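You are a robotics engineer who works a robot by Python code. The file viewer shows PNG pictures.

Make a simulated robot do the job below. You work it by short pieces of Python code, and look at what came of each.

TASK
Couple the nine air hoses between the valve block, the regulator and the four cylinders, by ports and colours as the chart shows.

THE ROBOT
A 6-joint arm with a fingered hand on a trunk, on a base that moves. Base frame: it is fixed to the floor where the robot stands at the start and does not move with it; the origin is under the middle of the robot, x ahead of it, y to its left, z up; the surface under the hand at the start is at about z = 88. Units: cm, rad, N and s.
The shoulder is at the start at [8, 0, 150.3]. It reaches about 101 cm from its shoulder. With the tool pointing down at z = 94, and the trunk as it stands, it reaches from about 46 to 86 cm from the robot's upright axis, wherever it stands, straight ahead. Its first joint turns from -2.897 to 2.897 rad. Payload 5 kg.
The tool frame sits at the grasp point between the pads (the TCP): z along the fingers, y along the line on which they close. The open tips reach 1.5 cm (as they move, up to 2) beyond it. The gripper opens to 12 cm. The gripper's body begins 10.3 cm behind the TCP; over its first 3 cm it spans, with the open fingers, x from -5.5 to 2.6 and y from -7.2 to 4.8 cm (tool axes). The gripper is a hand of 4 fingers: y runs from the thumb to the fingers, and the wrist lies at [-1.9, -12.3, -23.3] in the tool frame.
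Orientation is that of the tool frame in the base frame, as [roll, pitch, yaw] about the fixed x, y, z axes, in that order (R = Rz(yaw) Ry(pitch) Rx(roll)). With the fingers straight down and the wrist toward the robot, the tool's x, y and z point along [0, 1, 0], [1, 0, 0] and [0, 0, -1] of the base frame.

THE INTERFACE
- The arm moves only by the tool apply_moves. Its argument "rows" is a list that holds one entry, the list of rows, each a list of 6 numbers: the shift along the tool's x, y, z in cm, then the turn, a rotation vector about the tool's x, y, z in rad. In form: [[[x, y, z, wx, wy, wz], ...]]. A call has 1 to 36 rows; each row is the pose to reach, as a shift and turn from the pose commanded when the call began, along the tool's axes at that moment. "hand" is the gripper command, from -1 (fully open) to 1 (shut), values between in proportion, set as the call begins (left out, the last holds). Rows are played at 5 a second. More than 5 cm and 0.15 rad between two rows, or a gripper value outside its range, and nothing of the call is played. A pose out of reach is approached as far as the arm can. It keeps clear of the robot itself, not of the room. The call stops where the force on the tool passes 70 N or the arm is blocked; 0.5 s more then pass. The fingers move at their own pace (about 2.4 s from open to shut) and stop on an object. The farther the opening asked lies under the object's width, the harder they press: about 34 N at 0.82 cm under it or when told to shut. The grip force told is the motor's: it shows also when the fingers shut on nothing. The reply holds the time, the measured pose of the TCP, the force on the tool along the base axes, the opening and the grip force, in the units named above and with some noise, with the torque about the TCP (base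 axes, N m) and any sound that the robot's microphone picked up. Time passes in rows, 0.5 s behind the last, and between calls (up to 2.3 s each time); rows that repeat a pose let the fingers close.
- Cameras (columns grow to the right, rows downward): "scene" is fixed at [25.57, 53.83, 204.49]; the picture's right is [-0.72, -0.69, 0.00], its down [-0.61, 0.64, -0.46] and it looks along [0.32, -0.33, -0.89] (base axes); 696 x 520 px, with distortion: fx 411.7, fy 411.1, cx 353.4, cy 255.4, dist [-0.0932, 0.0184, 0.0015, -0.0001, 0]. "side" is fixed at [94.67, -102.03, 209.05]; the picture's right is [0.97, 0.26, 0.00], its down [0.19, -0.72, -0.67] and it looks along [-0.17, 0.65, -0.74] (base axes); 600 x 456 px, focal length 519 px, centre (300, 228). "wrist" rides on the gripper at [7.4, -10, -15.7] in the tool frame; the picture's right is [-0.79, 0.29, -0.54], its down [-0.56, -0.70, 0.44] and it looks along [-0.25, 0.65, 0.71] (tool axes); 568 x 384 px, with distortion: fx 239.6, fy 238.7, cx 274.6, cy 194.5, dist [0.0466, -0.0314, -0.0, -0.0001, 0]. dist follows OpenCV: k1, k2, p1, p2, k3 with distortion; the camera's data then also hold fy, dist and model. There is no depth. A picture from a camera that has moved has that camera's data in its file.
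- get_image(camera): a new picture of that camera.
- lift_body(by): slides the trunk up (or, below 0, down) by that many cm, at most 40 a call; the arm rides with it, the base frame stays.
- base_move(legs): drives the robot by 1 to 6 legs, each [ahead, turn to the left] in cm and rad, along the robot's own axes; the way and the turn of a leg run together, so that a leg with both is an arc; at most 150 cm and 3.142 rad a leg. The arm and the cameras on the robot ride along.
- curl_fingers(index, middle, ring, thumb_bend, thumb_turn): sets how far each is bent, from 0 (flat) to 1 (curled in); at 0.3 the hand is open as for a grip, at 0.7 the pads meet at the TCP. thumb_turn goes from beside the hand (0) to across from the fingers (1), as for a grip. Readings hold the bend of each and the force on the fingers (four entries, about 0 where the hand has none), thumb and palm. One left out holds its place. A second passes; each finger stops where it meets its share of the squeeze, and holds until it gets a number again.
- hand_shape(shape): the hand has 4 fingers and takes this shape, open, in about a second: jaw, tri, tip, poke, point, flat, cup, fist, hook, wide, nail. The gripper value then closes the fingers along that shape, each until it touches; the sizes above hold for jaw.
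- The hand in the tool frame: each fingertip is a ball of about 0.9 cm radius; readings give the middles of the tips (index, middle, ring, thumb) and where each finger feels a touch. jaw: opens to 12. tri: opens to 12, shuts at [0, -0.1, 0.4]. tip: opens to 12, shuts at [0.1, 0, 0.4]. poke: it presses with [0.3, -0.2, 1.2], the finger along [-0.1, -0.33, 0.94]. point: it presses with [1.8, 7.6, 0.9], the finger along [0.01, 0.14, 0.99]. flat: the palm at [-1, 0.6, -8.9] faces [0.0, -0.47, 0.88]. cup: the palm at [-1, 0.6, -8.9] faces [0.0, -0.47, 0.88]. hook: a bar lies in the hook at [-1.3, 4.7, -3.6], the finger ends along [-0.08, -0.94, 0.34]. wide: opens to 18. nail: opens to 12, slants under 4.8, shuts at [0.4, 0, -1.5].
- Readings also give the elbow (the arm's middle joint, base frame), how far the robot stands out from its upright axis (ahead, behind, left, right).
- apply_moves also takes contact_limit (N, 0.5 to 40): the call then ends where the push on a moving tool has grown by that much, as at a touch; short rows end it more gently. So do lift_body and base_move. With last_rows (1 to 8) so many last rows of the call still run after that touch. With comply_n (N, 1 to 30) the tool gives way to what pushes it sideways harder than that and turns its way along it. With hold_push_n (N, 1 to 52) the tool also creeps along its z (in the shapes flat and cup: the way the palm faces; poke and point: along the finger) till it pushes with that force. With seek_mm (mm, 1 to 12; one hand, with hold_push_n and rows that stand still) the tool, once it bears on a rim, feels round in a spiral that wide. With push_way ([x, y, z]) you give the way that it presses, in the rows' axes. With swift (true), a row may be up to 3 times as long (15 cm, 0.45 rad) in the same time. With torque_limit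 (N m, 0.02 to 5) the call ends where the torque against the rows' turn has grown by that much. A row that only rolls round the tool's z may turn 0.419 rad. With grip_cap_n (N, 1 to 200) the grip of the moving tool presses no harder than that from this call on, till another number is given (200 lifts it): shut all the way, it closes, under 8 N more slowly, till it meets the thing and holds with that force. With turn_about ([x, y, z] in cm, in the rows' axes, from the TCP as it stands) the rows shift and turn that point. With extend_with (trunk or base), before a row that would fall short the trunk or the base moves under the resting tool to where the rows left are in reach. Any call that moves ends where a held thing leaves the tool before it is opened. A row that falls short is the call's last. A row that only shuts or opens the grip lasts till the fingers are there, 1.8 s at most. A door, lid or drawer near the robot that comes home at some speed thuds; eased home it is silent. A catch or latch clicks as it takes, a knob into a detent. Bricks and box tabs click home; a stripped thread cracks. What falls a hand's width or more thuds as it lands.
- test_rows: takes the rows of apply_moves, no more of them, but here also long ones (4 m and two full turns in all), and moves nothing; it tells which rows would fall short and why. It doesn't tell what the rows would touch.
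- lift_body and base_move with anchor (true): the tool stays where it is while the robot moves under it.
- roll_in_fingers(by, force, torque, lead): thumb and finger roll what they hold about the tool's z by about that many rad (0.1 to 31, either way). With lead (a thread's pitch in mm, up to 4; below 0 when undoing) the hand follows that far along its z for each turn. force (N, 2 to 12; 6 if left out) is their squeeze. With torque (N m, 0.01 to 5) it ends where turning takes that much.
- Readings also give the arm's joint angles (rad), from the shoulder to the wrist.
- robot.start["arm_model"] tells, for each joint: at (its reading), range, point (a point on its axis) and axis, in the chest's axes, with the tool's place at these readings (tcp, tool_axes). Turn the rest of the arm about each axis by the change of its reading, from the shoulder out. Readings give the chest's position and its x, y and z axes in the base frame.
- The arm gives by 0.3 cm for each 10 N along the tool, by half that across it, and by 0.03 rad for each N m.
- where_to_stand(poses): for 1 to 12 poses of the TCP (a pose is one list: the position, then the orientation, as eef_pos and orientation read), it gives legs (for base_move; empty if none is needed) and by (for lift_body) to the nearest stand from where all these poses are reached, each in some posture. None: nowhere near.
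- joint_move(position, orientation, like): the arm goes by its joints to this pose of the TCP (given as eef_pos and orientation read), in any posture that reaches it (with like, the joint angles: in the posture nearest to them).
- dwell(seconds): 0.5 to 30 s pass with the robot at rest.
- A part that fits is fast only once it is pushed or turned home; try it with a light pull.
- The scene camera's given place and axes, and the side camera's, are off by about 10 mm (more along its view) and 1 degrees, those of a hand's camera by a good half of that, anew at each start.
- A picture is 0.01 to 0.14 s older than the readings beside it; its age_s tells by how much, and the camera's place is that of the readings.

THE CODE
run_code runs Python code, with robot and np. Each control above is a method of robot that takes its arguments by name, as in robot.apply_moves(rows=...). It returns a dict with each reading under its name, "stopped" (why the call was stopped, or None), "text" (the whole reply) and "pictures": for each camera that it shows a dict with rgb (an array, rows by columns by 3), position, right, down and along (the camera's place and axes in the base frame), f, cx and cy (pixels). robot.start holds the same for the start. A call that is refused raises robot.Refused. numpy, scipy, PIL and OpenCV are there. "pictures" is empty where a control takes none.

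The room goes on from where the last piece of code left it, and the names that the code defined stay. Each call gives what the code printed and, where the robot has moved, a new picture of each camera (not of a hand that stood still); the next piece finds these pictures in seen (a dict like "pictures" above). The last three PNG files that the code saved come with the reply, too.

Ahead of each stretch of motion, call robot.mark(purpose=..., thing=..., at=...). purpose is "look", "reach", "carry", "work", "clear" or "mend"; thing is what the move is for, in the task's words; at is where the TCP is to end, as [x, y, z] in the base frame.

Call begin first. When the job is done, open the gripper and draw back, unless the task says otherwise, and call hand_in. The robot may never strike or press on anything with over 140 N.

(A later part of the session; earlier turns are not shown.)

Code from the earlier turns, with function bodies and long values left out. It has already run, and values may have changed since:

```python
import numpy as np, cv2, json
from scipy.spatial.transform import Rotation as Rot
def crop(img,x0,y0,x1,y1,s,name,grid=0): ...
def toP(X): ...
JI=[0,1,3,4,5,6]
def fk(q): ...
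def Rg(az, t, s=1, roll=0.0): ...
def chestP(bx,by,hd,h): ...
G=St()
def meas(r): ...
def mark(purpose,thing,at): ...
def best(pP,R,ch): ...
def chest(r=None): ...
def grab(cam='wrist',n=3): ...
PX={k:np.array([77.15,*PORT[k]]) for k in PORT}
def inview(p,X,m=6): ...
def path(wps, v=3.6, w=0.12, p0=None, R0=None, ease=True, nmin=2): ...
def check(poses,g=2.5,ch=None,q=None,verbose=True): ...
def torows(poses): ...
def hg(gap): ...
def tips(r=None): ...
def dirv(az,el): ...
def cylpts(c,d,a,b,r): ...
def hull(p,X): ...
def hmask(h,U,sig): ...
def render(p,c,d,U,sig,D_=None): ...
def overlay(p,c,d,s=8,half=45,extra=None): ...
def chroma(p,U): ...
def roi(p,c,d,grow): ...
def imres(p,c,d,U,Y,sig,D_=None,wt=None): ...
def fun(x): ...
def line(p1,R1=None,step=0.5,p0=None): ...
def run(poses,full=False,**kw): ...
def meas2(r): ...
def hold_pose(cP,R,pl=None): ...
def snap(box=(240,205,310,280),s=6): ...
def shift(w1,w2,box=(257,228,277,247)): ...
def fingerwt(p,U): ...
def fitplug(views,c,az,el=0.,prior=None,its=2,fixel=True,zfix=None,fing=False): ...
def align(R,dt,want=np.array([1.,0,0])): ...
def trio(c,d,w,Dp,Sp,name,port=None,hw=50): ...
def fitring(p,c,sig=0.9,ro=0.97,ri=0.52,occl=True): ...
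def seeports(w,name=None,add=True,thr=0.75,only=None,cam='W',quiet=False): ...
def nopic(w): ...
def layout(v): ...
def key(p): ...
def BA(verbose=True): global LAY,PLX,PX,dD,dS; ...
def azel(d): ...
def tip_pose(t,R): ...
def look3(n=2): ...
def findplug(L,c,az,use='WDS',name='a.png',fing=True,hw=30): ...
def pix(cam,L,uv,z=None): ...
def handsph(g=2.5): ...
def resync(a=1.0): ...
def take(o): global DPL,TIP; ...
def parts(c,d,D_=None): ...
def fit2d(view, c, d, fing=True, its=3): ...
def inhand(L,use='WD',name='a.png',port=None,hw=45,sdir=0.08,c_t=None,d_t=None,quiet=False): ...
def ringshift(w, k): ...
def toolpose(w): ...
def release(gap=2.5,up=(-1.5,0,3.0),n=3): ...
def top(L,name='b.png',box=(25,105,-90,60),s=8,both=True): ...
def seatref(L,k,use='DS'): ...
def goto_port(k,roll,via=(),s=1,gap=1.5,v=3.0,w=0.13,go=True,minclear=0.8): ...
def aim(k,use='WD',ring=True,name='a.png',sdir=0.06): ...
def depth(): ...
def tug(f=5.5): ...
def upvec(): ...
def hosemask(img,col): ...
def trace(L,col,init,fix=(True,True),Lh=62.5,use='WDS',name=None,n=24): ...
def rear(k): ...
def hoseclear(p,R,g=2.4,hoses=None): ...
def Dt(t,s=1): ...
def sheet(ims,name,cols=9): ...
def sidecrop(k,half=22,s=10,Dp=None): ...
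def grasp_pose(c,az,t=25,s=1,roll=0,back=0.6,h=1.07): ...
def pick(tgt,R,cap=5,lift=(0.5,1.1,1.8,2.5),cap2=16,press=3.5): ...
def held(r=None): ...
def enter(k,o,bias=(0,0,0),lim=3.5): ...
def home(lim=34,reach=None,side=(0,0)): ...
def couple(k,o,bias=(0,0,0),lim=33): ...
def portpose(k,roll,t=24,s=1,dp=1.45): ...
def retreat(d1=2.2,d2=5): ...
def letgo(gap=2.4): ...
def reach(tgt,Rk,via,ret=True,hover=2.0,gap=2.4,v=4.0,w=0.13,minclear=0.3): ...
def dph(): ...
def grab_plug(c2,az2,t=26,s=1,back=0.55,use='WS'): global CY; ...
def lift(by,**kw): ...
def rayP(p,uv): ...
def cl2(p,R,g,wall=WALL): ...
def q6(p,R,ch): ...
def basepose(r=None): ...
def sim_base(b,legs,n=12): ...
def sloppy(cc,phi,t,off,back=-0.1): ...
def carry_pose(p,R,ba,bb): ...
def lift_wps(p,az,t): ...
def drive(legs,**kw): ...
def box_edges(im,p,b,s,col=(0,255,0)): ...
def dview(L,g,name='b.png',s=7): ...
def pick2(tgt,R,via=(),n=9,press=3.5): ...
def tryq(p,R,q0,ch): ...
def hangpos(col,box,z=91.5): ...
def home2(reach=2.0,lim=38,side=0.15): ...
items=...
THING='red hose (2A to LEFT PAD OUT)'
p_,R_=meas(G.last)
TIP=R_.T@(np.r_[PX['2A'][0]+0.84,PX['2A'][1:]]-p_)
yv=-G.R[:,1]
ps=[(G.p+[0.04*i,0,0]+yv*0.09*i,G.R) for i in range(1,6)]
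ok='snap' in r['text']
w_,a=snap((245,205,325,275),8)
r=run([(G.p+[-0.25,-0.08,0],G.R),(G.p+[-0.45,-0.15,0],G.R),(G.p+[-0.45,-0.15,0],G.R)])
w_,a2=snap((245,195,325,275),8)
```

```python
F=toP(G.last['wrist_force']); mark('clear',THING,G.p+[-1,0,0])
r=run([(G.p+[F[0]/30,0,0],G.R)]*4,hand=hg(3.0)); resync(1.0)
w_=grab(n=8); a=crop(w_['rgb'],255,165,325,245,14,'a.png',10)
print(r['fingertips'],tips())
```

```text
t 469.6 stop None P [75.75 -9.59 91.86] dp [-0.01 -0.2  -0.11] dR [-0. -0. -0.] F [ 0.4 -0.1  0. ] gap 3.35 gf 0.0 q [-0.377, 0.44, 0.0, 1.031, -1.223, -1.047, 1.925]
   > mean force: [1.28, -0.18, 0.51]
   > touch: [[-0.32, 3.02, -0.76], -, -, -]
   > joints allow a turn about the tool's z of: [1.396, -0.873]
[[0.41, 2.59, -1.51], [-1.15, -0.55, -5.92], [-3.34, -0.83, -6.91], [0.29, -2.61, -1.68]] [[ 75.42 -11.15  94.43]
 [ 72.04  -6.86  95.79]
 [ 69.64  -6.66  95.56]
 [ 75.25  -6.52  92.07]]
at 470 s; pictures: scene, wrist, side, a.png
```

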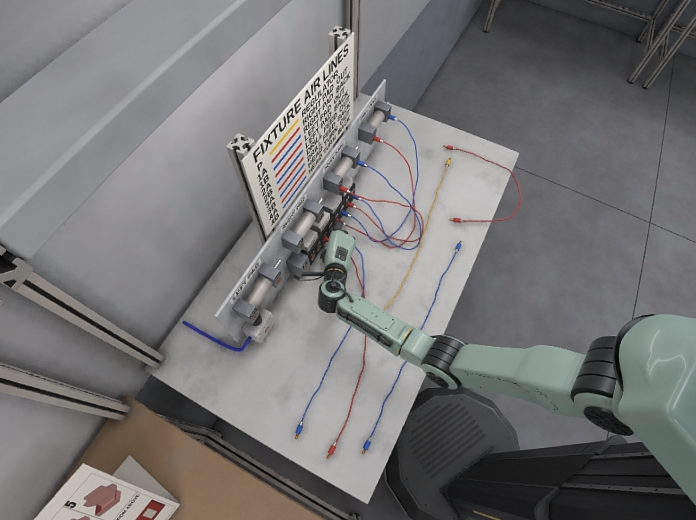

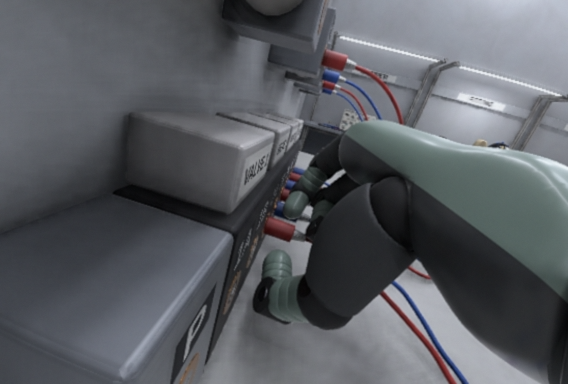

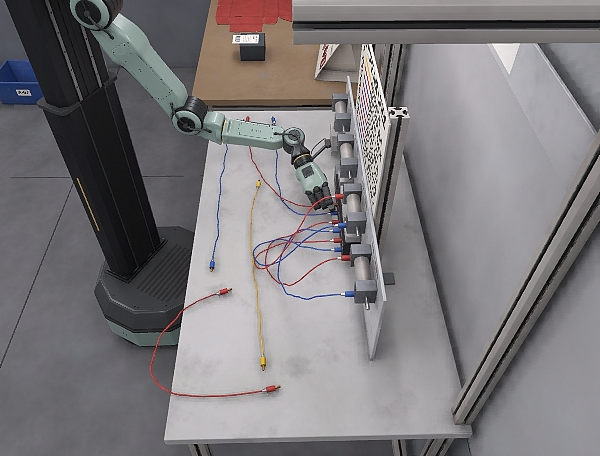

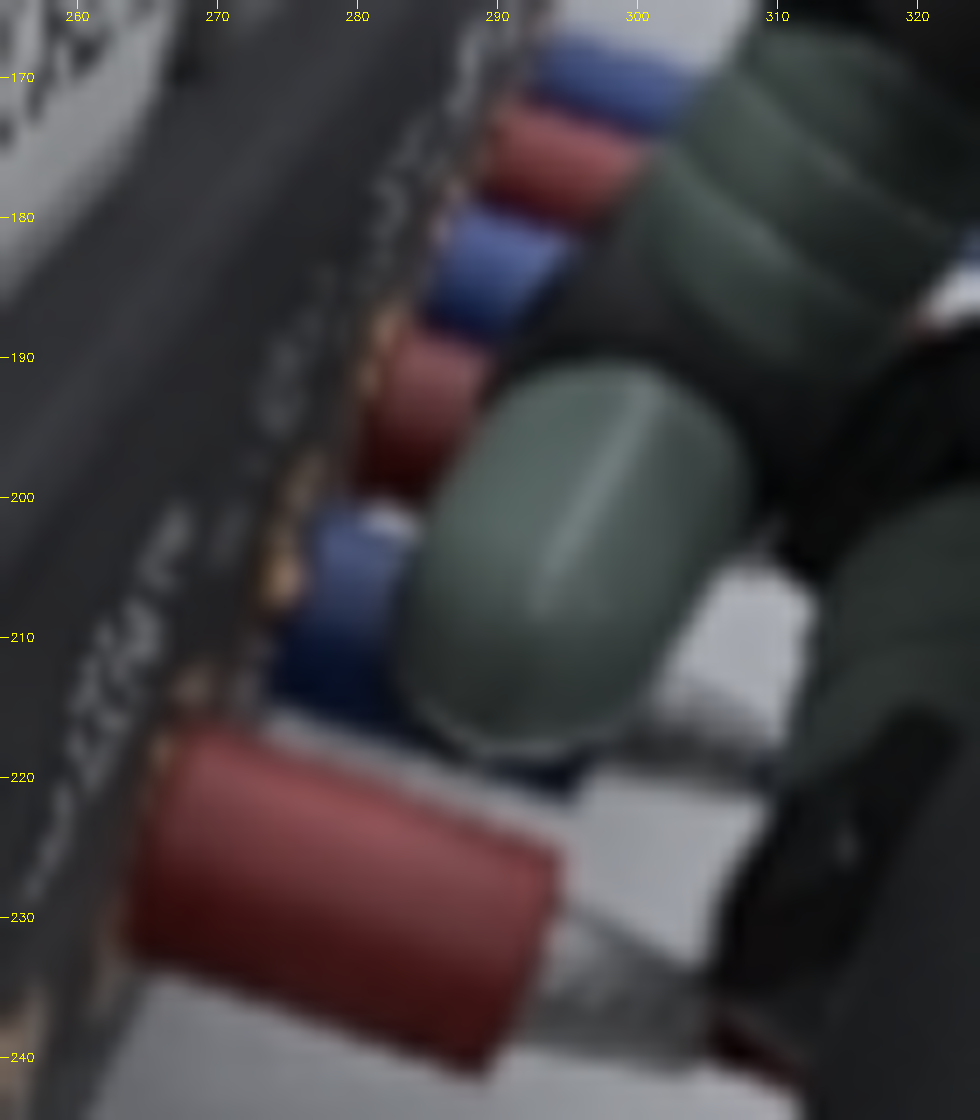

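```python
ax=PX['2B']; n_=np.array([0,np.cos(np.radians(58)),np.sin(np.radians(58))])
tI=tips()[0]; tgtI=np.r_[73.65,ax[1:]]+1.12*n_; d_=tgtI-tI; print(d_)
mark('work','blue hose, press home in 2B',G.p+d_+[0.5,0,0])
p0=G.p.copy()
ps=[(p0+[-0.6,0.03,0.08],G.R),(p0+[-1.4,-0.1,0.12],G.R),(p0+d_*[1.0,0.7,1]+[0,0,0.05],G.R),(p0+d_,G.R),(p0+d_,G.R)]
r=run(ps); print(tips()[0]-ax,r['finger forces'])
w_=grab(n=4); a=crop(w_['rgb'],235,175,325,255,10,'a.png',10)
```

```text
[-1.77 -0.77  0.05]
t 470.7 stop None P [ 74.1  -10.3   92.09] dp [0.12 0.06 0.18] dR [0. 0. 0.] F [ 0.1  0.8 -0.9] gap 2.97 gf 0.1 q [-0.358, 0.387, 0.0, 1.117, -1.203, -1.04, 1.88]
   > joints allow a turn about the tool's z of: [1.571, -0.873]
[-3.32  0.78  0.94] [0.0, 0.0, 0.0, 0.1, 0.0, 0.0]
at 471 s; pictures: scene, wrist, side, a.png
```

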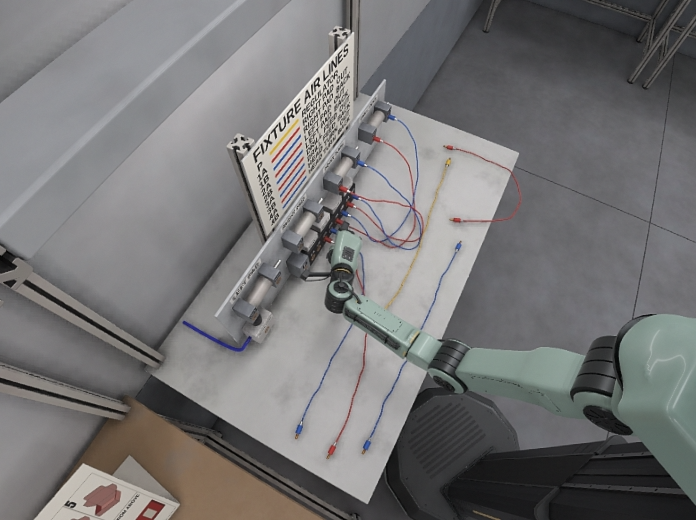

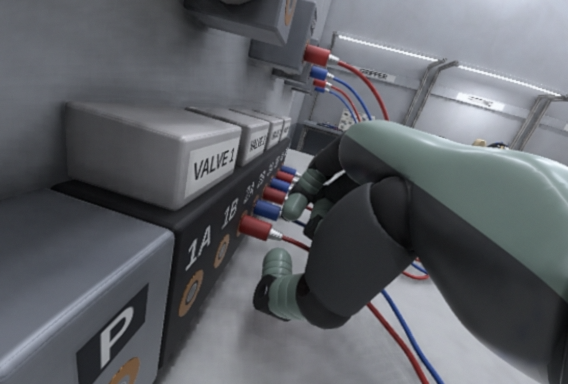

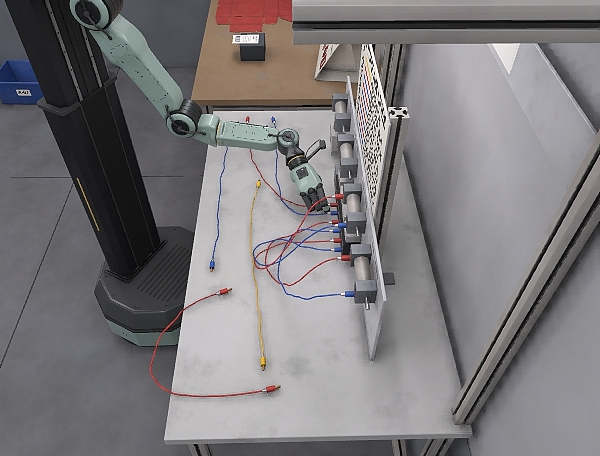

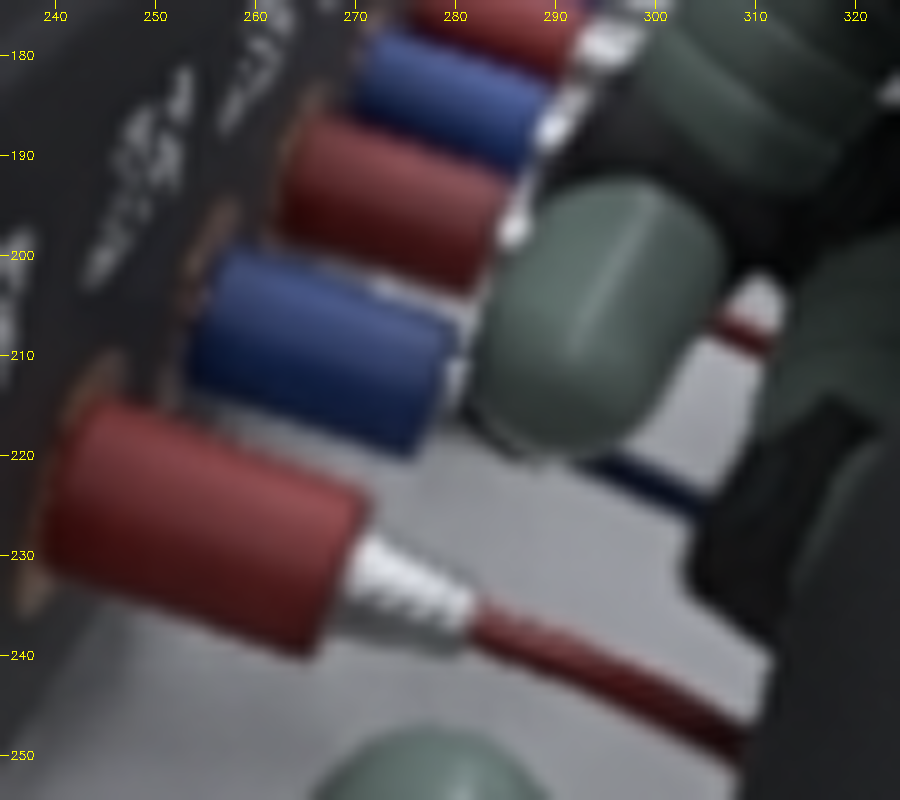

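```python
p0=G.p.copy(); n_=np.array([0,0.62,0.78])
ps=[(p0-n_*0.2,G.R)]+[(p0-n_*(0.22+0.22*x_)+[x_,0,0],G.R) for x_ in np.arange(0.15,1.55,0.17)]
r=run(ps,contact_limit=24); print(tips()[0]-ax,r['finger forces'],r['fingertips'][0])
w_=grab(n=4); a=crop(w_['rgb'],235,175,325,255,10,'a.png',10)
```

```text
t 473.6 stop stopped in row 10: the force on the tool changed by as much as was asked; the commanded pose now lies on the row's line, as far along as the tool got P [ 74.45 -10.37  91.94] dp [0.07 0.19 0.27] dR [-0.01 -0.01 -0.01] F [-10.    5.5   4.4] gap 2.86 gf 0.1 q [-0.361, 0.414, 0.0, 1.065, -1.23, -1.045, 1.922]
   > touch: [[0.8, 2.32, -0.52], -, -, -]
   > joints allow a turn about the tool's z of: [1.396, -0.873]
   > stopped in row 10: the force on the tool changed by as much as was asked; the commanded pose now lies on the row's line, as far along as the tool got
[-3.03  0.71  0.78] [11.3, 0.0, 0.0, 0.0, 0.0, 0.0] [0.32, 2.41, -1.4]
at 474 s; pictures: scene, wrist, side, a.png
```

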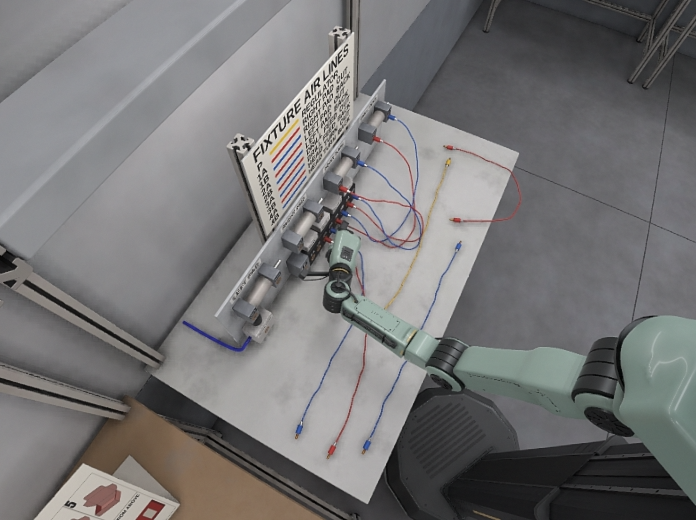

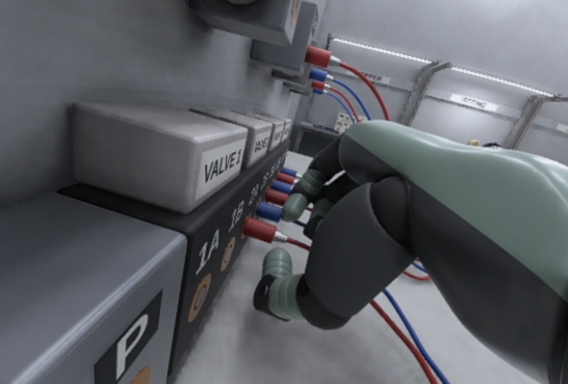

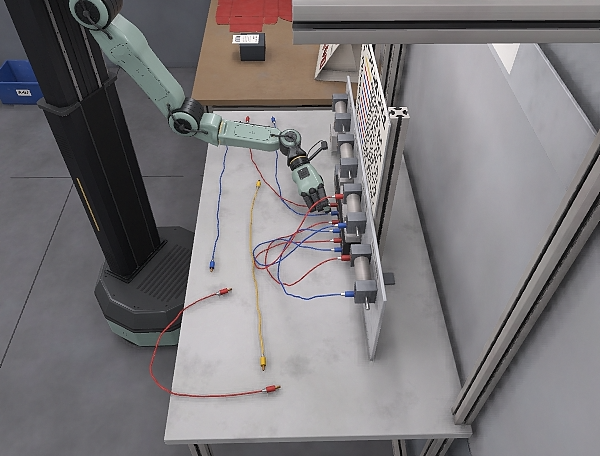

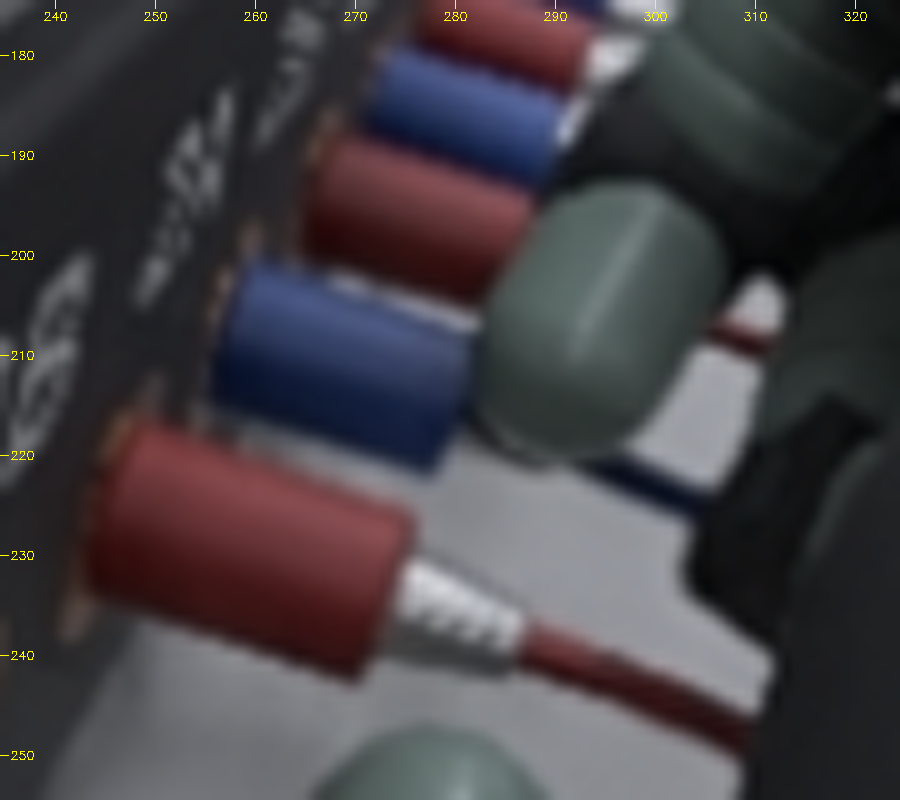

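```python
THING='blue hose (1B to RIGHT PAD BACK)'
L=look3(); c,az=findplug(L,np.array([38.8,37.9]),90,'S')
tgt,Rk=grasp_pose(c,az,t=26,s=1,back=0.6)
p0=G.p.copy(); u=upvec()
via=[(p0+u*0.8+[-1.2,0,0],G.R),(p0+u*3.5+[-5,0,1],None),(np.array([60,2,103.]),None),(np.array([44,28,100.]),None)]
r=reach(tgt,Rk,via,ret=False,v=4.3)
if r is not None:
    L=look3(); c2,az2=findplug(L,c,az,'W')
    for k in ['2A','2B','3A','3B','4A','4B']: seatref(L,k,'D')
    top(L,'b.png')
```

```text
S [38.57 38.1 ] 89.5 | all [38.57 38.1 ] 89.5
rows 19 ikerr 0.01 clear (2.3, 'tIP', 'table', 18) maxdq 0.24 qmin [-0.96 -0.49  1.06 -1.23 -1.23  0.61] qmax [-0.32  0.41  2.48  0.05 -0.96  1.92]
t 476.3 stop None P [ 52.11  14.86 102.31] dp [ 13.55 -22.93  12.73] dR [-0.18 -0.18 -0.71] F [-0.1 -0.5  0. ] gap 2.38 gf 0.0 q [-0.531, -0.286, 0.0, 2.403, -0.319, -1.236, 0.773]
   > out of reach, approached as far as the arm can: row 11 (row 11: the arm would meet the robot's body; short by 2.3 cm and 0.052 rad)
   > joints allow a turn about the tool's z of: [0.873, 0.0]
W [38.57 38.1 ] 89.5 | all [38.57 38.1 ] 89.5
Traceback (most recent call last):
  File "code169", line 8, in <module>
    L=look3(); c2,az2=findplug(L,c,az,'W')
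                      ~~~~~~~~^^^^^^^^^^^^
  File "code35", line 10, in findplug
    if name: sheet([overlay(cams[k][0],x[:3],dirv(x[3],0),*((int(300/hw),hw) if k=='W' else (15,20))) for k in use],name)
                    ~~~~~~~^^^^^^^^^^^^^^^^^^^^^^^^^^^^^^^^^^^^^^^^^^^^^^^^^^^^^^^^^^^^^^^^^^^^^^^^^^
  File "code15", line 27, in overlay
    im=cv2.resize(p['rgb'][y0:y0+2*half,x0:x0+2*half],None,fx=s,fy=s,interpolation=cv2.INTER_CUBIC)
cv2.error: OpenCV(4.12.0) /io/opencv/modules/imgproc/src/resize.cpp:4208: error: (-215:Assertion failed) !ssize.empty() in function 'resize'
at 476 s; pictures: scene, wrist, side, a.png
```

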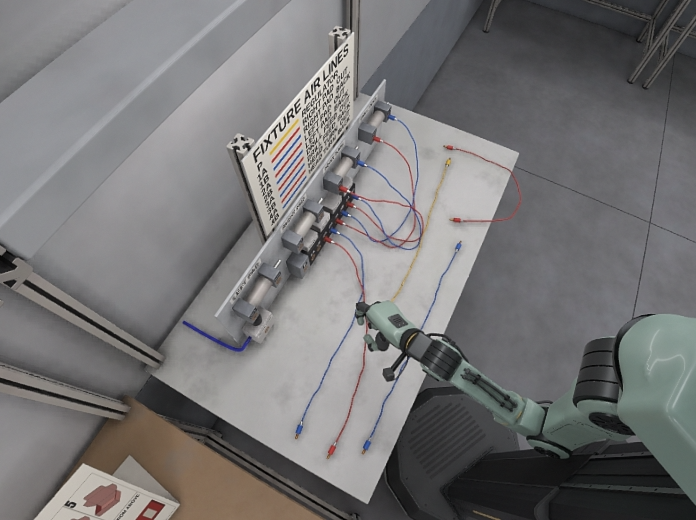

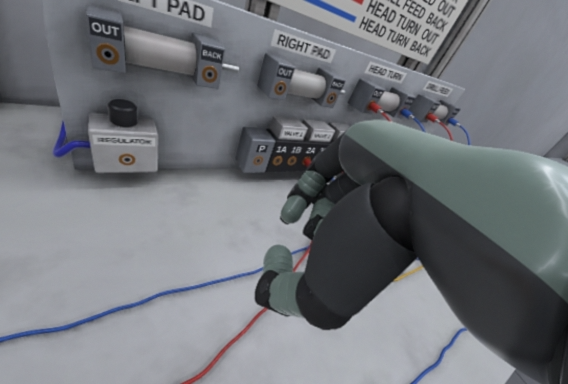

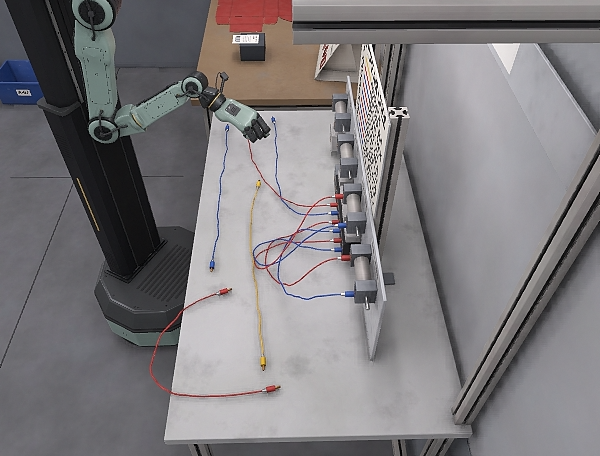

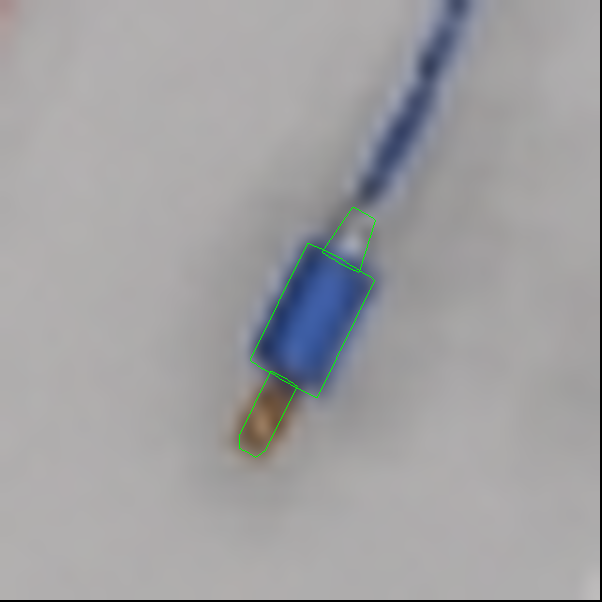

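```python
print(G.last['text']); resync(1.0)
def tr(ps,short=True):
    t=robot.test_rows(rows=[torows(ps)])['text']; return t.split('\nfingertips')[0]
for name,via in {'low':[(np.array([46,25,95.]),None)],'direct':[],'lowout':[(np.array([50,30,96.]),None)],'out':[(np.array([52,32,99.]),None)]}.items():
    ps=path(via+[(tgt+[0,0,2],Rk)],v=4); e,wst,qs=check(ps,2.4); print(name,tr(ps)); print(qs[:,[0,1,2]].round(2).T)
```

```text
t: 476.3
eef_pos: [45.64, 29.21, 102.31]
orientation: [2.899, -0.343, 1.239]
wrist_force: [0.0, -0.5, 0.0]
moment: [0.01, 0.01, 0.0]
finger_gap: 2.38
finger_force: 0.0
shape: nail
bend: [0.72, 0.93, 0.95, 0.48, 1.0]
finger forces: [0.0, 0.0, 0.0, 0.0, 0.1, 0.0]
fingertips: [[0.44, 2.0, -1.63], [-1.09, -0.4, -5.57], [-3.26, -0.83, -6.57], [0.35, -2.17, -1.53]]
joint angles: [-0.531, -0.286, 0.0, 2.403, -0.319, -1.236, 0.773]
elbow: [-2.87, 17.28, 105.82]
out of reach, approached as far as the arm can: row 11 (row 11: the arm would meet the robot's body; short by 2.3 cm and 0.052 rad)
joints allow a turn about the tool's z of: [0.873, 0.0]
trunk travel left (down, up): [-74.0, 10.0]
robot x, y, heading: [-3.68, 21.6, -0.209]
stands out: [52.4, 29.6, 33.8, 33.8]
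chest position: [-3.6, 21.32, 146.09]
chest axes: [[0.9773, -0.2118, -0.0003], [0.2118, 0.9773, 0.0], [0.0003, 0.0, 1.0]]
rows 10 ikerr 0.0 clear (2.3, 'tIP', 'table', 9) maxdq 0.08 qmin [-0.97 -0.5   2.21 -0.32 -1.24  0.62] qmax [-0.53 -0.29  2.4   0.04 -0.95  0.77]
low would fall short: row 1, 2, 3, 4, 5, 6, 7, 8, 9, 10 (row 1: the arm would meet the robot's body; short by 1.3 cm and 0.035 rad; no clear posture reaches the last pose from here; it does with the base 10.0 cm ahead and 0.0 to the left; it does with the tool turned by [0.07, -0.227, -0.122] rad about the base axes; with extend_with the robot looks for a place from which the rows are in reach)
[[-0.53 -0.54 -0.56 -0.59 -0.63 -0.68 -0.74 -0.81 -0.88 -0.94 -0.97]
 [-0.29 -0.31 -0.35 -0.39 -0.43 -0.46 -0.48 -0.49 -0.5  -0.49 -0.49]
 [ 2.4   2.4   2.39  2.37  2.35  2.33  2.3   2.28  2.25  2.22  2.21]]
rows 10 ikerr 0.02 clear (2.3, 'tIP', 'table', 9) maxdq 0.07 qmin [-0.97 -0.49  2.21 -0.32 -1.24  0.62] qmax [-0.53 -0.29  2.4   0.04 -0.95  0.77]
direct would fall short: row 1, 2, 3, 4, 5, 6, 7, 8, 9, 10 (row 1: the arm would meet the robot's body; short by 1.3 cm and 0.035 rad; no clear posture reaches the last pose from here; it does with the base 10.0 cm ahead and 0.0 to the left; it does with the tool turned by [0.07, -0.227, -0.122] rad about the base axes; with extend_with the robot looks for a place from which the rows are in reach)
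[[-0.53 -0.54 -0.57 -0.61 -0.66 -0.71 -0.77 -0.83 -0.9  -0.95 -0.97]
 [-0.29 -0.31 -0.34 -0.39 -0.43 -0.46 -0.48 -0.49 -0.49 -0.49 -0.49]
 [ 2.4   2.4   2.4   2.4   2.38  2.36  2.34  2.3   2.26  2.23  2.21]]
rows 11 ikerr 0.02 clear (2.3, 'tIP', 'table', 10) maxdq 0.07 qmin [-0.97 -0.49  2.21 -0.32 -1.24  0.62] qmax [-0.53 -0.29  2.4   0.04 -0.95  0.81]
lowout would fall short: row 7, 8, 9, 10, 11 (row 7: the arm would meet the robot's body; short by 0.4 cm and 0.017 rad; no clear posture reaches the last pose from here; it does with the base 10.0 cm ahead and 0.0 to the left; it does with the tool turned by [0.07, -0.227, -0.122] rad about the base axes; with extend_with the robot looks for a place from which the rows are in reach)
[[-0.53 -0.56 -0.61 -0.68 -0.74 -0.79 -0.82 -0.85 -0.89 -0.93 -0.96 -0.97]
 [-0.29 -0.29 -0.29 -0.29 -0.3  -0.3  -0.31 -0.34 -0.38 -0.43 -0.47 -0.49]
 [ 2.4   2.39  2.38  2.35  2.33  2.29  2.25  2.24  2.23  2.22  2.22  2.21]]
rows 12 ikerr 0.02 clear (2.3, 'tIP', 'table', 11) maxdq 0.09 qmin [-0.97 -0.49  2.21 -0.35 -1.3   0.62] qmax [-0.53 -0.21  2.4   0.04 -0.95  0.85]
out would fall short: row 10, 11, 12 (row 10: the arm would meet the robot's body; short by 2.6 cm and 0.052 rad; no clear posture reaches the last pose from here; it does with the base 10.0 cm ahead and 0.0 to the left; it does with the tool turned by [0.07, -0.227, -0.122] rad about the base axes; with extend_with the robot looks for a place from which the rows are in reach)
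[[-0.53 -0.57 -0.64 -0.72 -0.79 -0.85 -0.87 -0.88 -0.91 -0.93 -0.96 -0.97 -0.97]
 [-0.29 -0.28 -0.28 -0.26 -0.24 -0.23 -0.21 -0.24 -0.29 -0.35 -0.42 -0.47 -0.49]
 [ 2.4   2.4   2.4   2.38  2.36  2.33  2.28  2.25  2.25  2.24  2.23  2.22  2.21]]
at 476 s; pictures: scene, wrist, side
```

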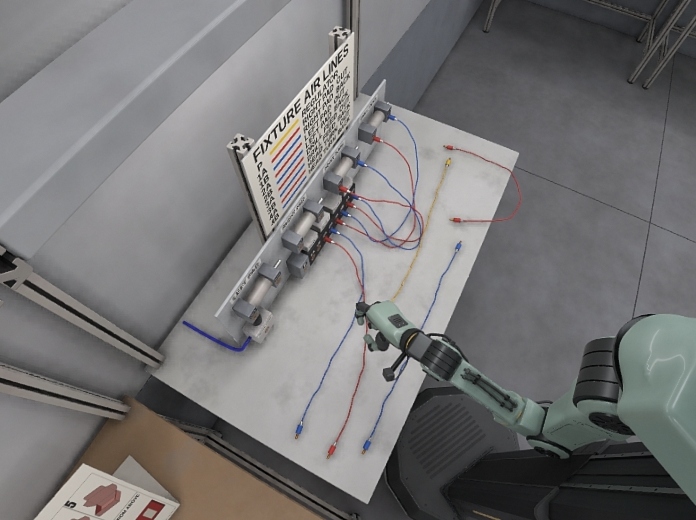

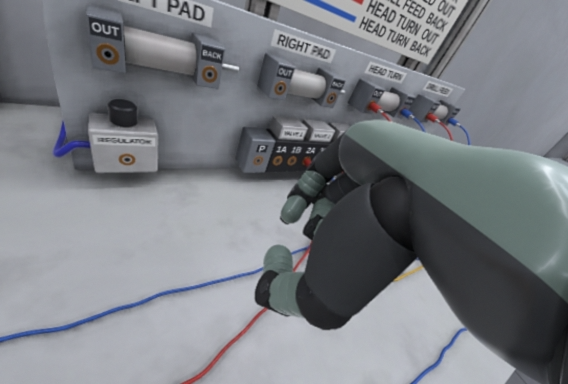

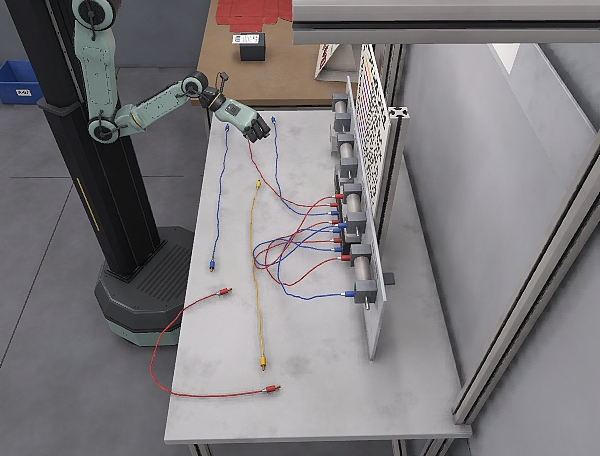

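```python
b=basepose()
for h in (146,151,156):
    for az_ in (90,100,110,118):
        t_,R_=grasp_pose(c,az_,t=26,back=0.6); q=best(t_,R_,chestP(b[0],b[1],b[2],h))
        print(h,az_,q[0] if q is not None else None)
for az_ in (100,108,115,122):
    t_,R_=grasp_pose(c,az_,t=26,back=0.6)
    ps=path([(np.array([50,30,97.]),Rg(az_-8,24,1,-3)),(t_+[0,0,2],R_),(t_,R_)],v=4); e,wst,qs=check(ps,2.4); print(az_,tr(ps)[:200]); print(qs[:,[0,1,2]].round(2).T)
```

```text
146 90 [-0.95 -0.49  2.16  0.07 -0.9   0.58]
146 100 [-0.81 -0.45  2.14  0.33 -0.98  0.2 ]
146 110 [-0.7  -0.4   2.1   0.51 -1.11 -0.08]
146 118 [-0.65 -0.35  2.07  0.6  -1.23 -0.25]
151 90 [-0.95 -0.48  2.01  0.08 -0.76  0.56]
151 100 [-0.81 -0.44  1.98  0.37 -0.84  0.14]
151 110 [-0.7  -0.39  1.95  0.55 -0.99 -0.16]
151 118 [-0.65 -0.34  1.92  0.63 -1.11 -0.34]
156 90 [-0.95 -0.45  1.84  0.1  -0.62  0.54]
156 100 [-0.81 -0.42  1.82  0.42 -0.72  0.06]
156 110 [-0.7  -0.37  1.79  0.6  -0.87 -0.26]
156 118 [-0.65 -0.32  1.75  0.68 -0.99 -0.44]
rows 14 ikerr 0.02 clear (0.3, 'tIP', 'table', 13) maxdq 0.1 qmin [-0.83 -0.45  2.13 -0.32 -1.3   0.16] qmax [-0.52 -0.21  2.4   0.35 -0.97  0.77]
100 would fall short: row 10, 11, 12, 13, 14 (row 10: the arm would meet the robot's body; short by 1.6 cm and 0.017 rad; no clear posture reaches the last pose from here; it does with the base 10.0 cm ah
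[[-0.53 -0.53 -0.53 -0.53 -0.53 -0.52 -0.52 -0.52 -0.53 -0.6  -0.67 -0.75 -0.82 -0.83 -0.83]
 [-0.29 -0.29 -0.28 -0.28 -0.27 -0.26 -0.25 -0.23 -0.21 -0.26 -0.32 -0.39 -0.44 -0.45 -0.45]
 [ 2.4   2.4   2.4   2.39  2.38  2.35  2.32  2.28  2.24  2.24  2.25  2.25  2.23  2.17  2.13]]
rows 15 ikerr 0.0 clear (0.3, 'tIP', 'table', 14) maxdq 0.11 qmin [-0.74 -0.41  2.11 -0.32 -1.37 -0.02] qmax [-0.45 -0.17  2.41  0.47 -1.07  0.77]
108 would fall short: row 12, 13, 14, 15 (row 12: the arm would meet the robot's body; short by 2.8 cm and 0.017 rad; the last pose is in reach with the trunk moved by -15.0 cm; with extend_with the robot
[[-0.53 -0.53 -0.51 -0.49 -0.48 -0.46 -0.46 -0.45 -0.46 -0.47 -0.53 -0.6  -0.67 -0.73 -0.74 -0.74]
 [-0.29 -0.29 -0.28 -0.27 -0.26 -0.25 -0.23 -0.22 -0.19 -0.17 -0.21 -0.27 -0.34 -0.4  -0.41 -0.41]
 [ 2.4   2.4   2.41  2.4   2.39  2.36  2.33  2.3   2.25  2.2   2.2   2.22  2.23  2.21  2.14  2.11]]
rows 16 ikerr 0.0 clear (0.3, 'tIP', 'table', 15) maxdq 0.12 qmin [-0.69 -0.36  2.08 -0.32 -1.45 -0.18] qmax [-0.4  -0.13  2.41  0.56 -1.17  0.77]
115 would fall short: row 14, 15, 16 (row 14: the arm would meet the robot's body; short by 3.8 cm and 0.035 rad; the last pose is in reach with the trunk moved by -15.0 cm; with extend_with the robot loo
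[[-0.53 -0.52 -0.5  -0.47 -0.44 -0.42 -0.41 -0.4  -0.4  -0.41 -0.43 -0.49 -0.55 -0.61 -0.67 -0.69 -0.69]
 [-0.29 -0.29 -0.28 -0.27 -0.26 -0.24 -0.22 -0.2  -0.18 -0.16 -0.13 -0.16 -0.23 -0.29 -0.35 -0.36 -0.36]
 [ 2.4   2.4   2.41  2.4   2.39  2.37  2.34  2.3   2.26  2.22  2.16  2.16  2.18  2.19  2.18  2.11  2.08]]
rows 17 ikerr 0.0 clear (0.3, 'tIP', 'table', 16) maxdq 0.13 qmin [-0.65 -0.31  2.04 -0.32 -1.52 -0.31] qmax [-0.36 -0.08  2.41  0.63 -1.23  0.77]
122 would fall short: row 15, 16, 17 (row 15: the arm would meet the robot's body; short by 0.5 cm and 0.0 rad; the last pose is in reach with the trunk moved by -10.0 cm; with extend_with the robot looks
[[-0.53 -0.52 -0.48 -0.44 -0.41 -0.38 -0.37 -0.36 -0.36 -0.36 -0.38 -0.4  -0.46 -0.52 -0.58 -0.63 -0.65 -0.65]
 [-0.29 -0.29 -0.28 -0.27 -0.26 -0.24 -0.22 -0.19 -0.17 -0.14 -0.11 -0.08 -0.11 -0.18 -0.24 -0.3  -0.31 -0.31]
 [ 2.4   2.4   2.41  2.4   2.39  2.37  2.34  2.31  2.27  2.22  2.17  2.12  2.11  2.14  2.15  2.14  2.08  2.04]]
at 476 s; pictures: scene, wrist, side
```

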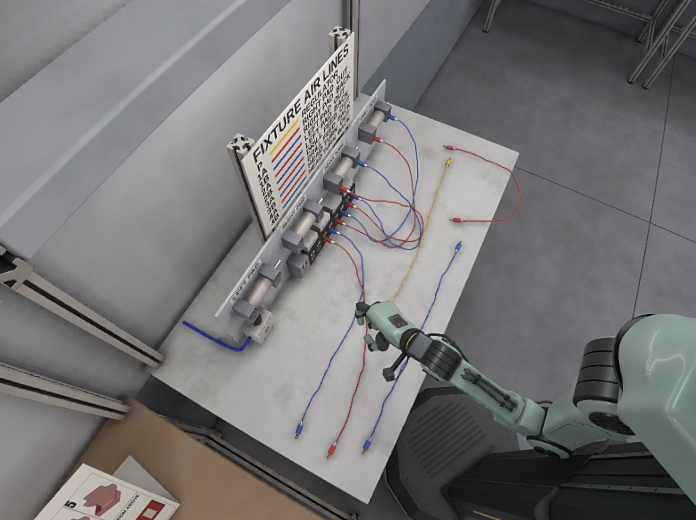

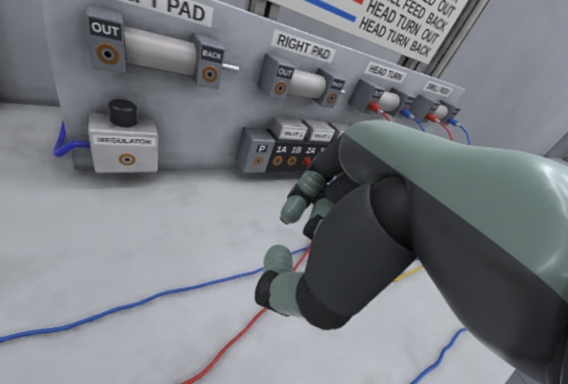

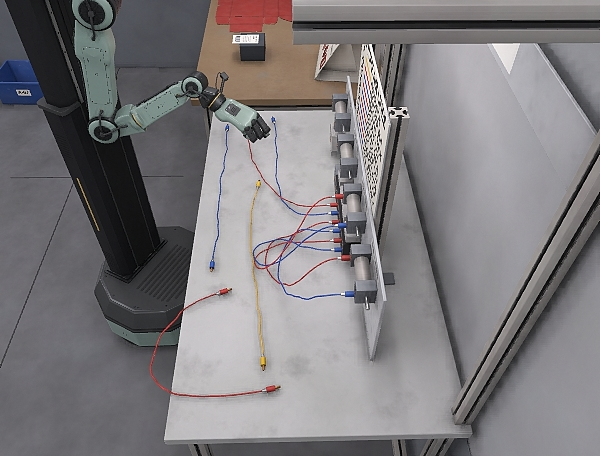

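```python
b=basepose()
def emul(p,R,nb):
    # pose that, from the present base, has the same joints as (p,R) from base nb
    Rz=Rot.from_rotvec([0,0,b[2]-nb[2]]).as_matrix(); return np.r_[b[:2],0]+Rz@(p-np.r_[nb[:2],0]),Rz@R
def last_ok(p,R):
    t=robot.test_rows(rows=[torows([(G.p+[6,0,6],G.R),(p+[0,0,6],R),(p,R)])])['text'].split('\nfingertips')[0]
    return t[:150]
for nb in [(b[0],b[1],-0.9),(b[0],b[1],-1.2),(b[0],b[1],-1.5),(b[0],b[1],0.0)]:
    for az_ in (90,108):
        t_,R_=grasp_pose(c,az_,t=26,back=0.6); p,R=emul(t_,R_,nb); print(np.round(nb,2),az_,best(p,R,chest())[0],last_ok(p,R))
```

```text
[ 2.68 21.75 -0.9 ] 90 [-1.42 -0.41  2.11  0.01 -0.93  0.67] would fall short: row 2, 3 (row 2: the arm would meet the robot's body; short by 30.9 cm and 0.733 rad; another posture of the arm reaches the last po
[ 2.68 21.75 -0.9 ] 108 [-1.21 -0.34  2.06  0.41 -1.06  0.07] would fall short: row 2, 3 (row 2: the arm would meet the robot's body; short by 30.7 cm and 0.925 rad; another posture of the arm reaches the last po
[ 2.68 21.75 -1.2 ] 90 [-1.72 -0.35  2.07  0.01 -0.95  0.66] would fall short: row 2, 3 (row 2: the arm would meet the robot's body; short by 43.6 cm and 1.065 rad; another posture of the arm reaches the last po
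[ 2.68 21.75 -1.2 ] 108 [-1.53 -0.28  2.01  0.4  -1.07  0.09] would fall short: row 2, 3 (row 2: the arm would meet the robot's body; short by 43.4 cm and 1.292 rad; another posture of the arm reaches the last po
[ 2.68 21.75 -1.5 ] 90 [-1.99 -0.29  2.02  0.04 -0.96  0.63] would fall short: row 2, 3 (row 2: the arm would meet the robot's body; short by 55.6 cm and 1.396 rad; another posture of the arm reaches the last po
[ 2.68 21.75 -1.5 ] 108 [-1.82 -0.22  1.97  0.41 -1.09  0.09] would fall short: row 2, 3 (row 2: the arm would meet the robot's body; short by 55.5 cm and 1.641 rad; another posture of the arm reaches the last po
[ 2.68 21.75  0.  ] 90 [-0.28 -0.55  2.19  0.23 -0.89  0.36] would fall short: row 2, 3 (row 2: the arm would meet the robot's body; short by 12.5 cm and 0.192 rad; no clear posture reaches the last pose from he
[ 2.68 21.75  0.  ] 108 [-0.06 -0.45  2.13  0.57 -1.15 -0.2 ] would fall short: row 2, 3 (row 2: the arm would meet the robot's body; short by 11.5 cm and 0.297 rad; no clear posture reaches the last pose from he
at 476 s; pictures: scene, wrist, side
```

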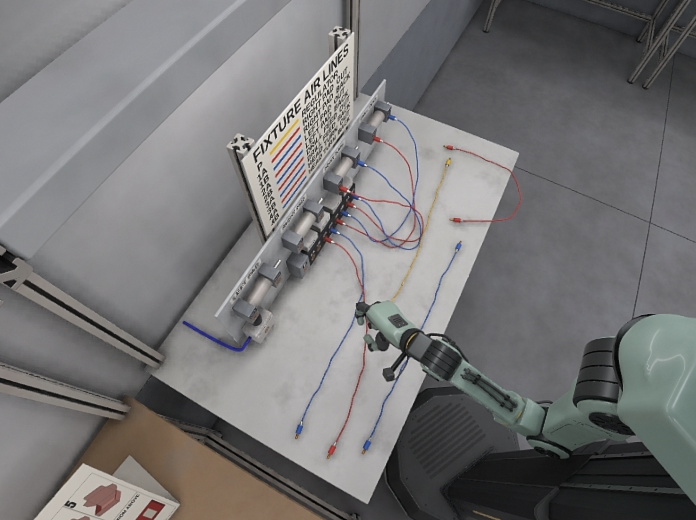

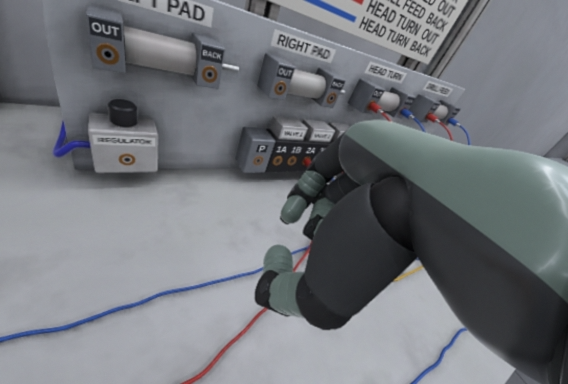

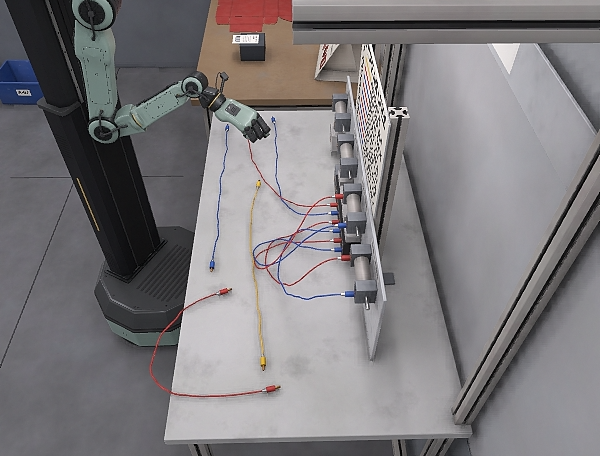

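```python
def jpath(q1,n=12,out=0.25):
    q0=np.array(G.last['joint angles'])[JI]; ch=chest(); ps=[]
    for i in range(1,n+1):
        f=i/n; q=q0+(q1-q0)*f; q[1]+=out*np.sin(np.pi*f); q[2]-=0.5*out*np.sin(np.pi*f); p,R=fk(q)[:2]; ps.append((ch[1]@p+ch[0],ch[1]@R))
    return ps
def ok_from(p,R,nb):
    p2,R2=emul(p,R,nb); p2=p2+[0,0,chest()[0][2]-nb[3]]; bq=best(p2,R2,chest())
    if bq is None: return 'no ik'
    t=robot.test_rows(rows=[torows(jpath(bq[0]))])['text'].split('\nfingertips')[0]
    return str(bq[0].round(2))+' '+t[:110]
for nb in [(b[0],b[1],-0.8,146),(b[0],b[1],-1.0,146),(b[0],b[1],-1.2,146),(3,12,-1.2,146),(3,5,-1.2,146),(3,5,-1.0,146)]:
    for az_ in (90,105):
        t_,R_=grasp_pose(c,az_,t=26,back=0.6); print(np.round(nb,2),az_,ok_from(t_,R_,nb))
```

```text
[  2.68  21.75  -0.8  146.  ] 90 [-1.31 -0.43  2.12  0.02 -0.92  0.66] every row is in reach
[  2.68  21.75  -0.8  146.  ] 105 [-1.13 -0.37  2.09  0.37 -1.03  0.14] every row is in reach
[  2.68  21.75  -1.   146.  ] 90 [-1.52 -0.39  2.1   0.01 -0.94  0.67] every row is in reach
[  2.68  21.75  -1.   146.  ] 105 [-1.35 -0.33  2.06  0.35 -1.03  0.17] every row is in reach
[  2.68  21.75  -1.2  146.  ] 90 [-1.72 -0.35  2.07  0.01 -0.95  0.66] every row is in reach
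[  2.68  21.75  -1.2  146.  ] 105 [-1.56 -0.29  2.03  0.35 -1.04  0.18] every row is in reach
[  3.   12.   -1.2 146. ] 90 [-2.01 -0.2   1.95 -0.23 -1.01  1.01] every row is in reach
[  3.   12.   -1.2 146. ] 105 [-1.86 -0.18  1.94  0.11 -0.99  0.53] every row is in reach
[  3.    5.   -1.2 146. ] 90 [-2.15 -0.07  1.83 -0.33 -1.06  1.16] every row is in reach
[  3.    5.   -1.2 146. ] 105 [-2.02 -0.06  1.82 -0.02 -0.99  0.71] every row is in reach
[  3.   5.  -1. 146.] 90 [-1.97 -0.1   1.86 -0.35 -1.07  1.18] every row is in reach
[  3.   5.  -1. 146.] 105 [-1.84 -0.1   1.86 -0.04 -0.99  0.73] every row is in reach
at 476 s; pictures: scene, wrist, side
```

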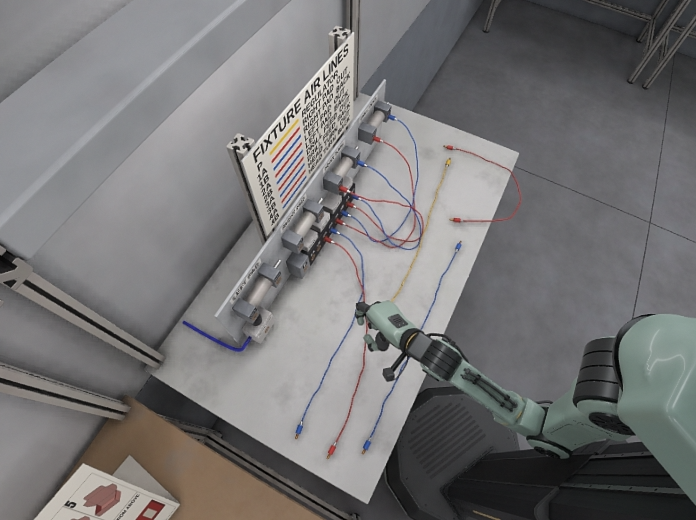

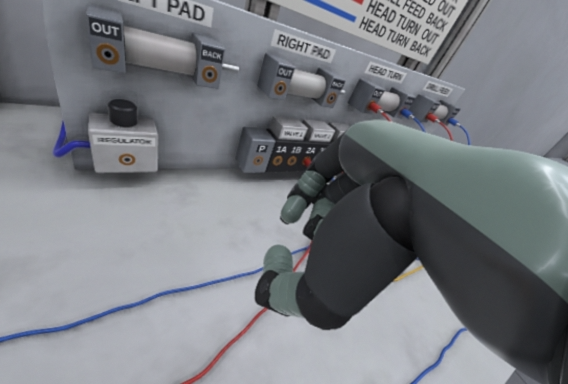

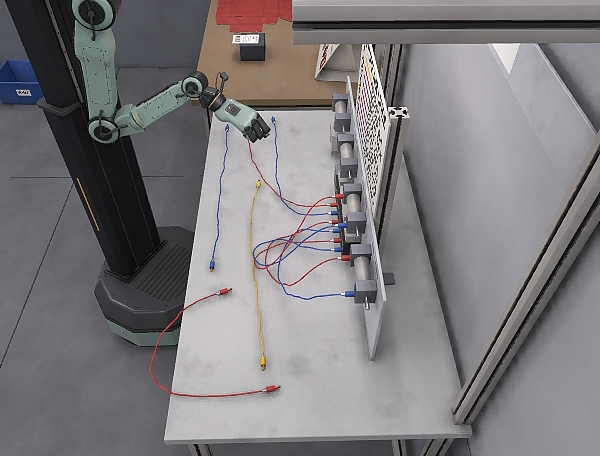

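```python
items['B4a']=grasp_pose(c,90,t=26); items['Ya']=grasp_pose(np.array([51.3,5.5]),80,t=26); items['R3f']=grasp_pose(np.array([46,43]),90,t=26)
items['R4a_laid']=grasp_pose(np.array([40,-28]),-90,t=26)
for k in ['R3n','2A','R4a','Yb']: items.pop(k,None)
for nb in [(b[0],b[1],-1.0,146),(6,15,-1.1,146),(7,11,-1.1,146)]:
    print(nb)
    for k,(p,R) in items.items(): print('   ',k,ok_from(p,R,nb)[:100])
```

```text
(np.float64(2.684389056541719), np.float64(21.746182547590255), -1.0, 146)
    B4b [-0.39  0.42  1.19 -0.73 -1.89  2.55] every row is in reach
    B4a [-1.52 -0.39  2.1   0.01 -0.94  0.67] every row is in reach
    Ya [-0.44 -0.05  1.81  0.61 -1.29 -0.27] every row is in reach
    B2f [-1.37  0.07  1.67  0.2  -1.    0.39] every row is in reach
    R3f [-1.54 -0.16  1.92 -0.01 -0.99  0.69] every row is in reach
    R4b [ 0.17  0.34  1.31  0.46 -1.01 -0.  ] every row is in reach
    1B [-0.99  0.55  0.86 -1.27 -1.11  2.06] every row is in reach
    1A [-1.06  0.55  0.86 -1.27 -1.17  2.08] every row is in reach
    P [-1.13  0.57  0.83 -1.27 -1.24  2.12] every row is in reach
    RPb [-0.78  0.62  1.42 -0.41 -1.48  1.46] every row is in reach
    RPo [-0.97  0.59  1.48 -0.5  -1.58  1.6 ] every row is in reach
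    LPb [-1.16  0.6   1.45 -0.59 -1.66  1.76] every row is in reach
    LPo [-1.34  0.67  1.33 -0.65 -1.71  1.92] every row is in reach
    REG [-1.43  0.75  0.61 -1.04 -1.43  2.31] every row is in reach
    R4a_laid [-0.41  0.43  1.16 -0.72 -1.9   2.57] every row is in reach
(6, 15, -1.1, 146)
    B4b no ik
    B4a [-1.93 -0.33  2.05 -0.25 -0.99  1.03] every row is in reach
    Ya [-0.69 -0.19  1.95  0.54 -1.2  -0.14] every row is in reach
    B2f [-1.66  0.09  1.65  0.05 -0.97  0.61] every row is in reach
    R3f [-1.86 -0.11  1.87 -0.19 -1.01  0.95] every row is in reach
    R4b [ 0.06  0.14  1.59  0.43 -1.08  0.05] every row is in reach
    1B [-1.22  0.47  1.   -1.25 -1.25  2.04] every row is in reach
    1A [-1.29  0.49  0.97 -1.25 -1.31  2.08] every row is in reach
    P [-1.37  0.52  0.91 -1.25 -1.37  2.13] every row is in reach
    RPb [-0.99  0.53  1.58 -0.47 -1.59  1.52] every row is in reach
    RPo [-1.19  0.53  1.58 -0.56 -1.68  1.67] every row is in reach
    LPb [-1.39  0.58  1.5  -0.64 -1.74  1.84] every row is in reach
    LPo [-1.57  0.68  1.31 -0.68 -1.77  2.02] every row is in reach
    REG [-1.65  0.83  0.46 -1.03 -1.49  2.43] every row is in reach
    R4a_laid no ik
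(7, 11, -1.1, 146)
    B4b no ik
    B4a [-2.06 -0.26  2.01 -0.34 -1.04  1.17] every row is in reach
    Ya [-0.81 -0.25  1.99  0.48 -1.13 -0.03] every row is in reach
    B2f [-1.75  0.13  1.6  -0.02 -0.96  0.71] every row is in reach
    R3f [-1.97 -0.06  1.81 -0.27 -1.03  1.07] every row is in reach
    R4b [ 0.04  0.04  1.71  0.42 -1.09  0.07] every row is in reach
    1B [-1.3   0.46  1.02 -1.24 -1.32  2.06] every row is in reach
    1A [-1.36  0.48  0.97 -1.25 -1.38  2.1 ] every row is in reach
    P [-1.44  0.53  0.89 -1.24 -1.44  2.15] every row is in reach
    RPb [-1.06  0.5   1.63 -0.5  -1.64  1.57] every row is in reach
    RPo [-1.27  0.52  1.6  -0.6  -1.72  1.72] every row is in reach
    LPb [-1.46  0.59  1.48 -0.66 -1.78  1.89] every row is in reach
    LPo [-1.63  0.71  1.26 -0.7  -1.79  2.08] every row is in reach
    REG no ik
    R4a_laid no ik
at 476 s; pictures: scene, wrist, side
```

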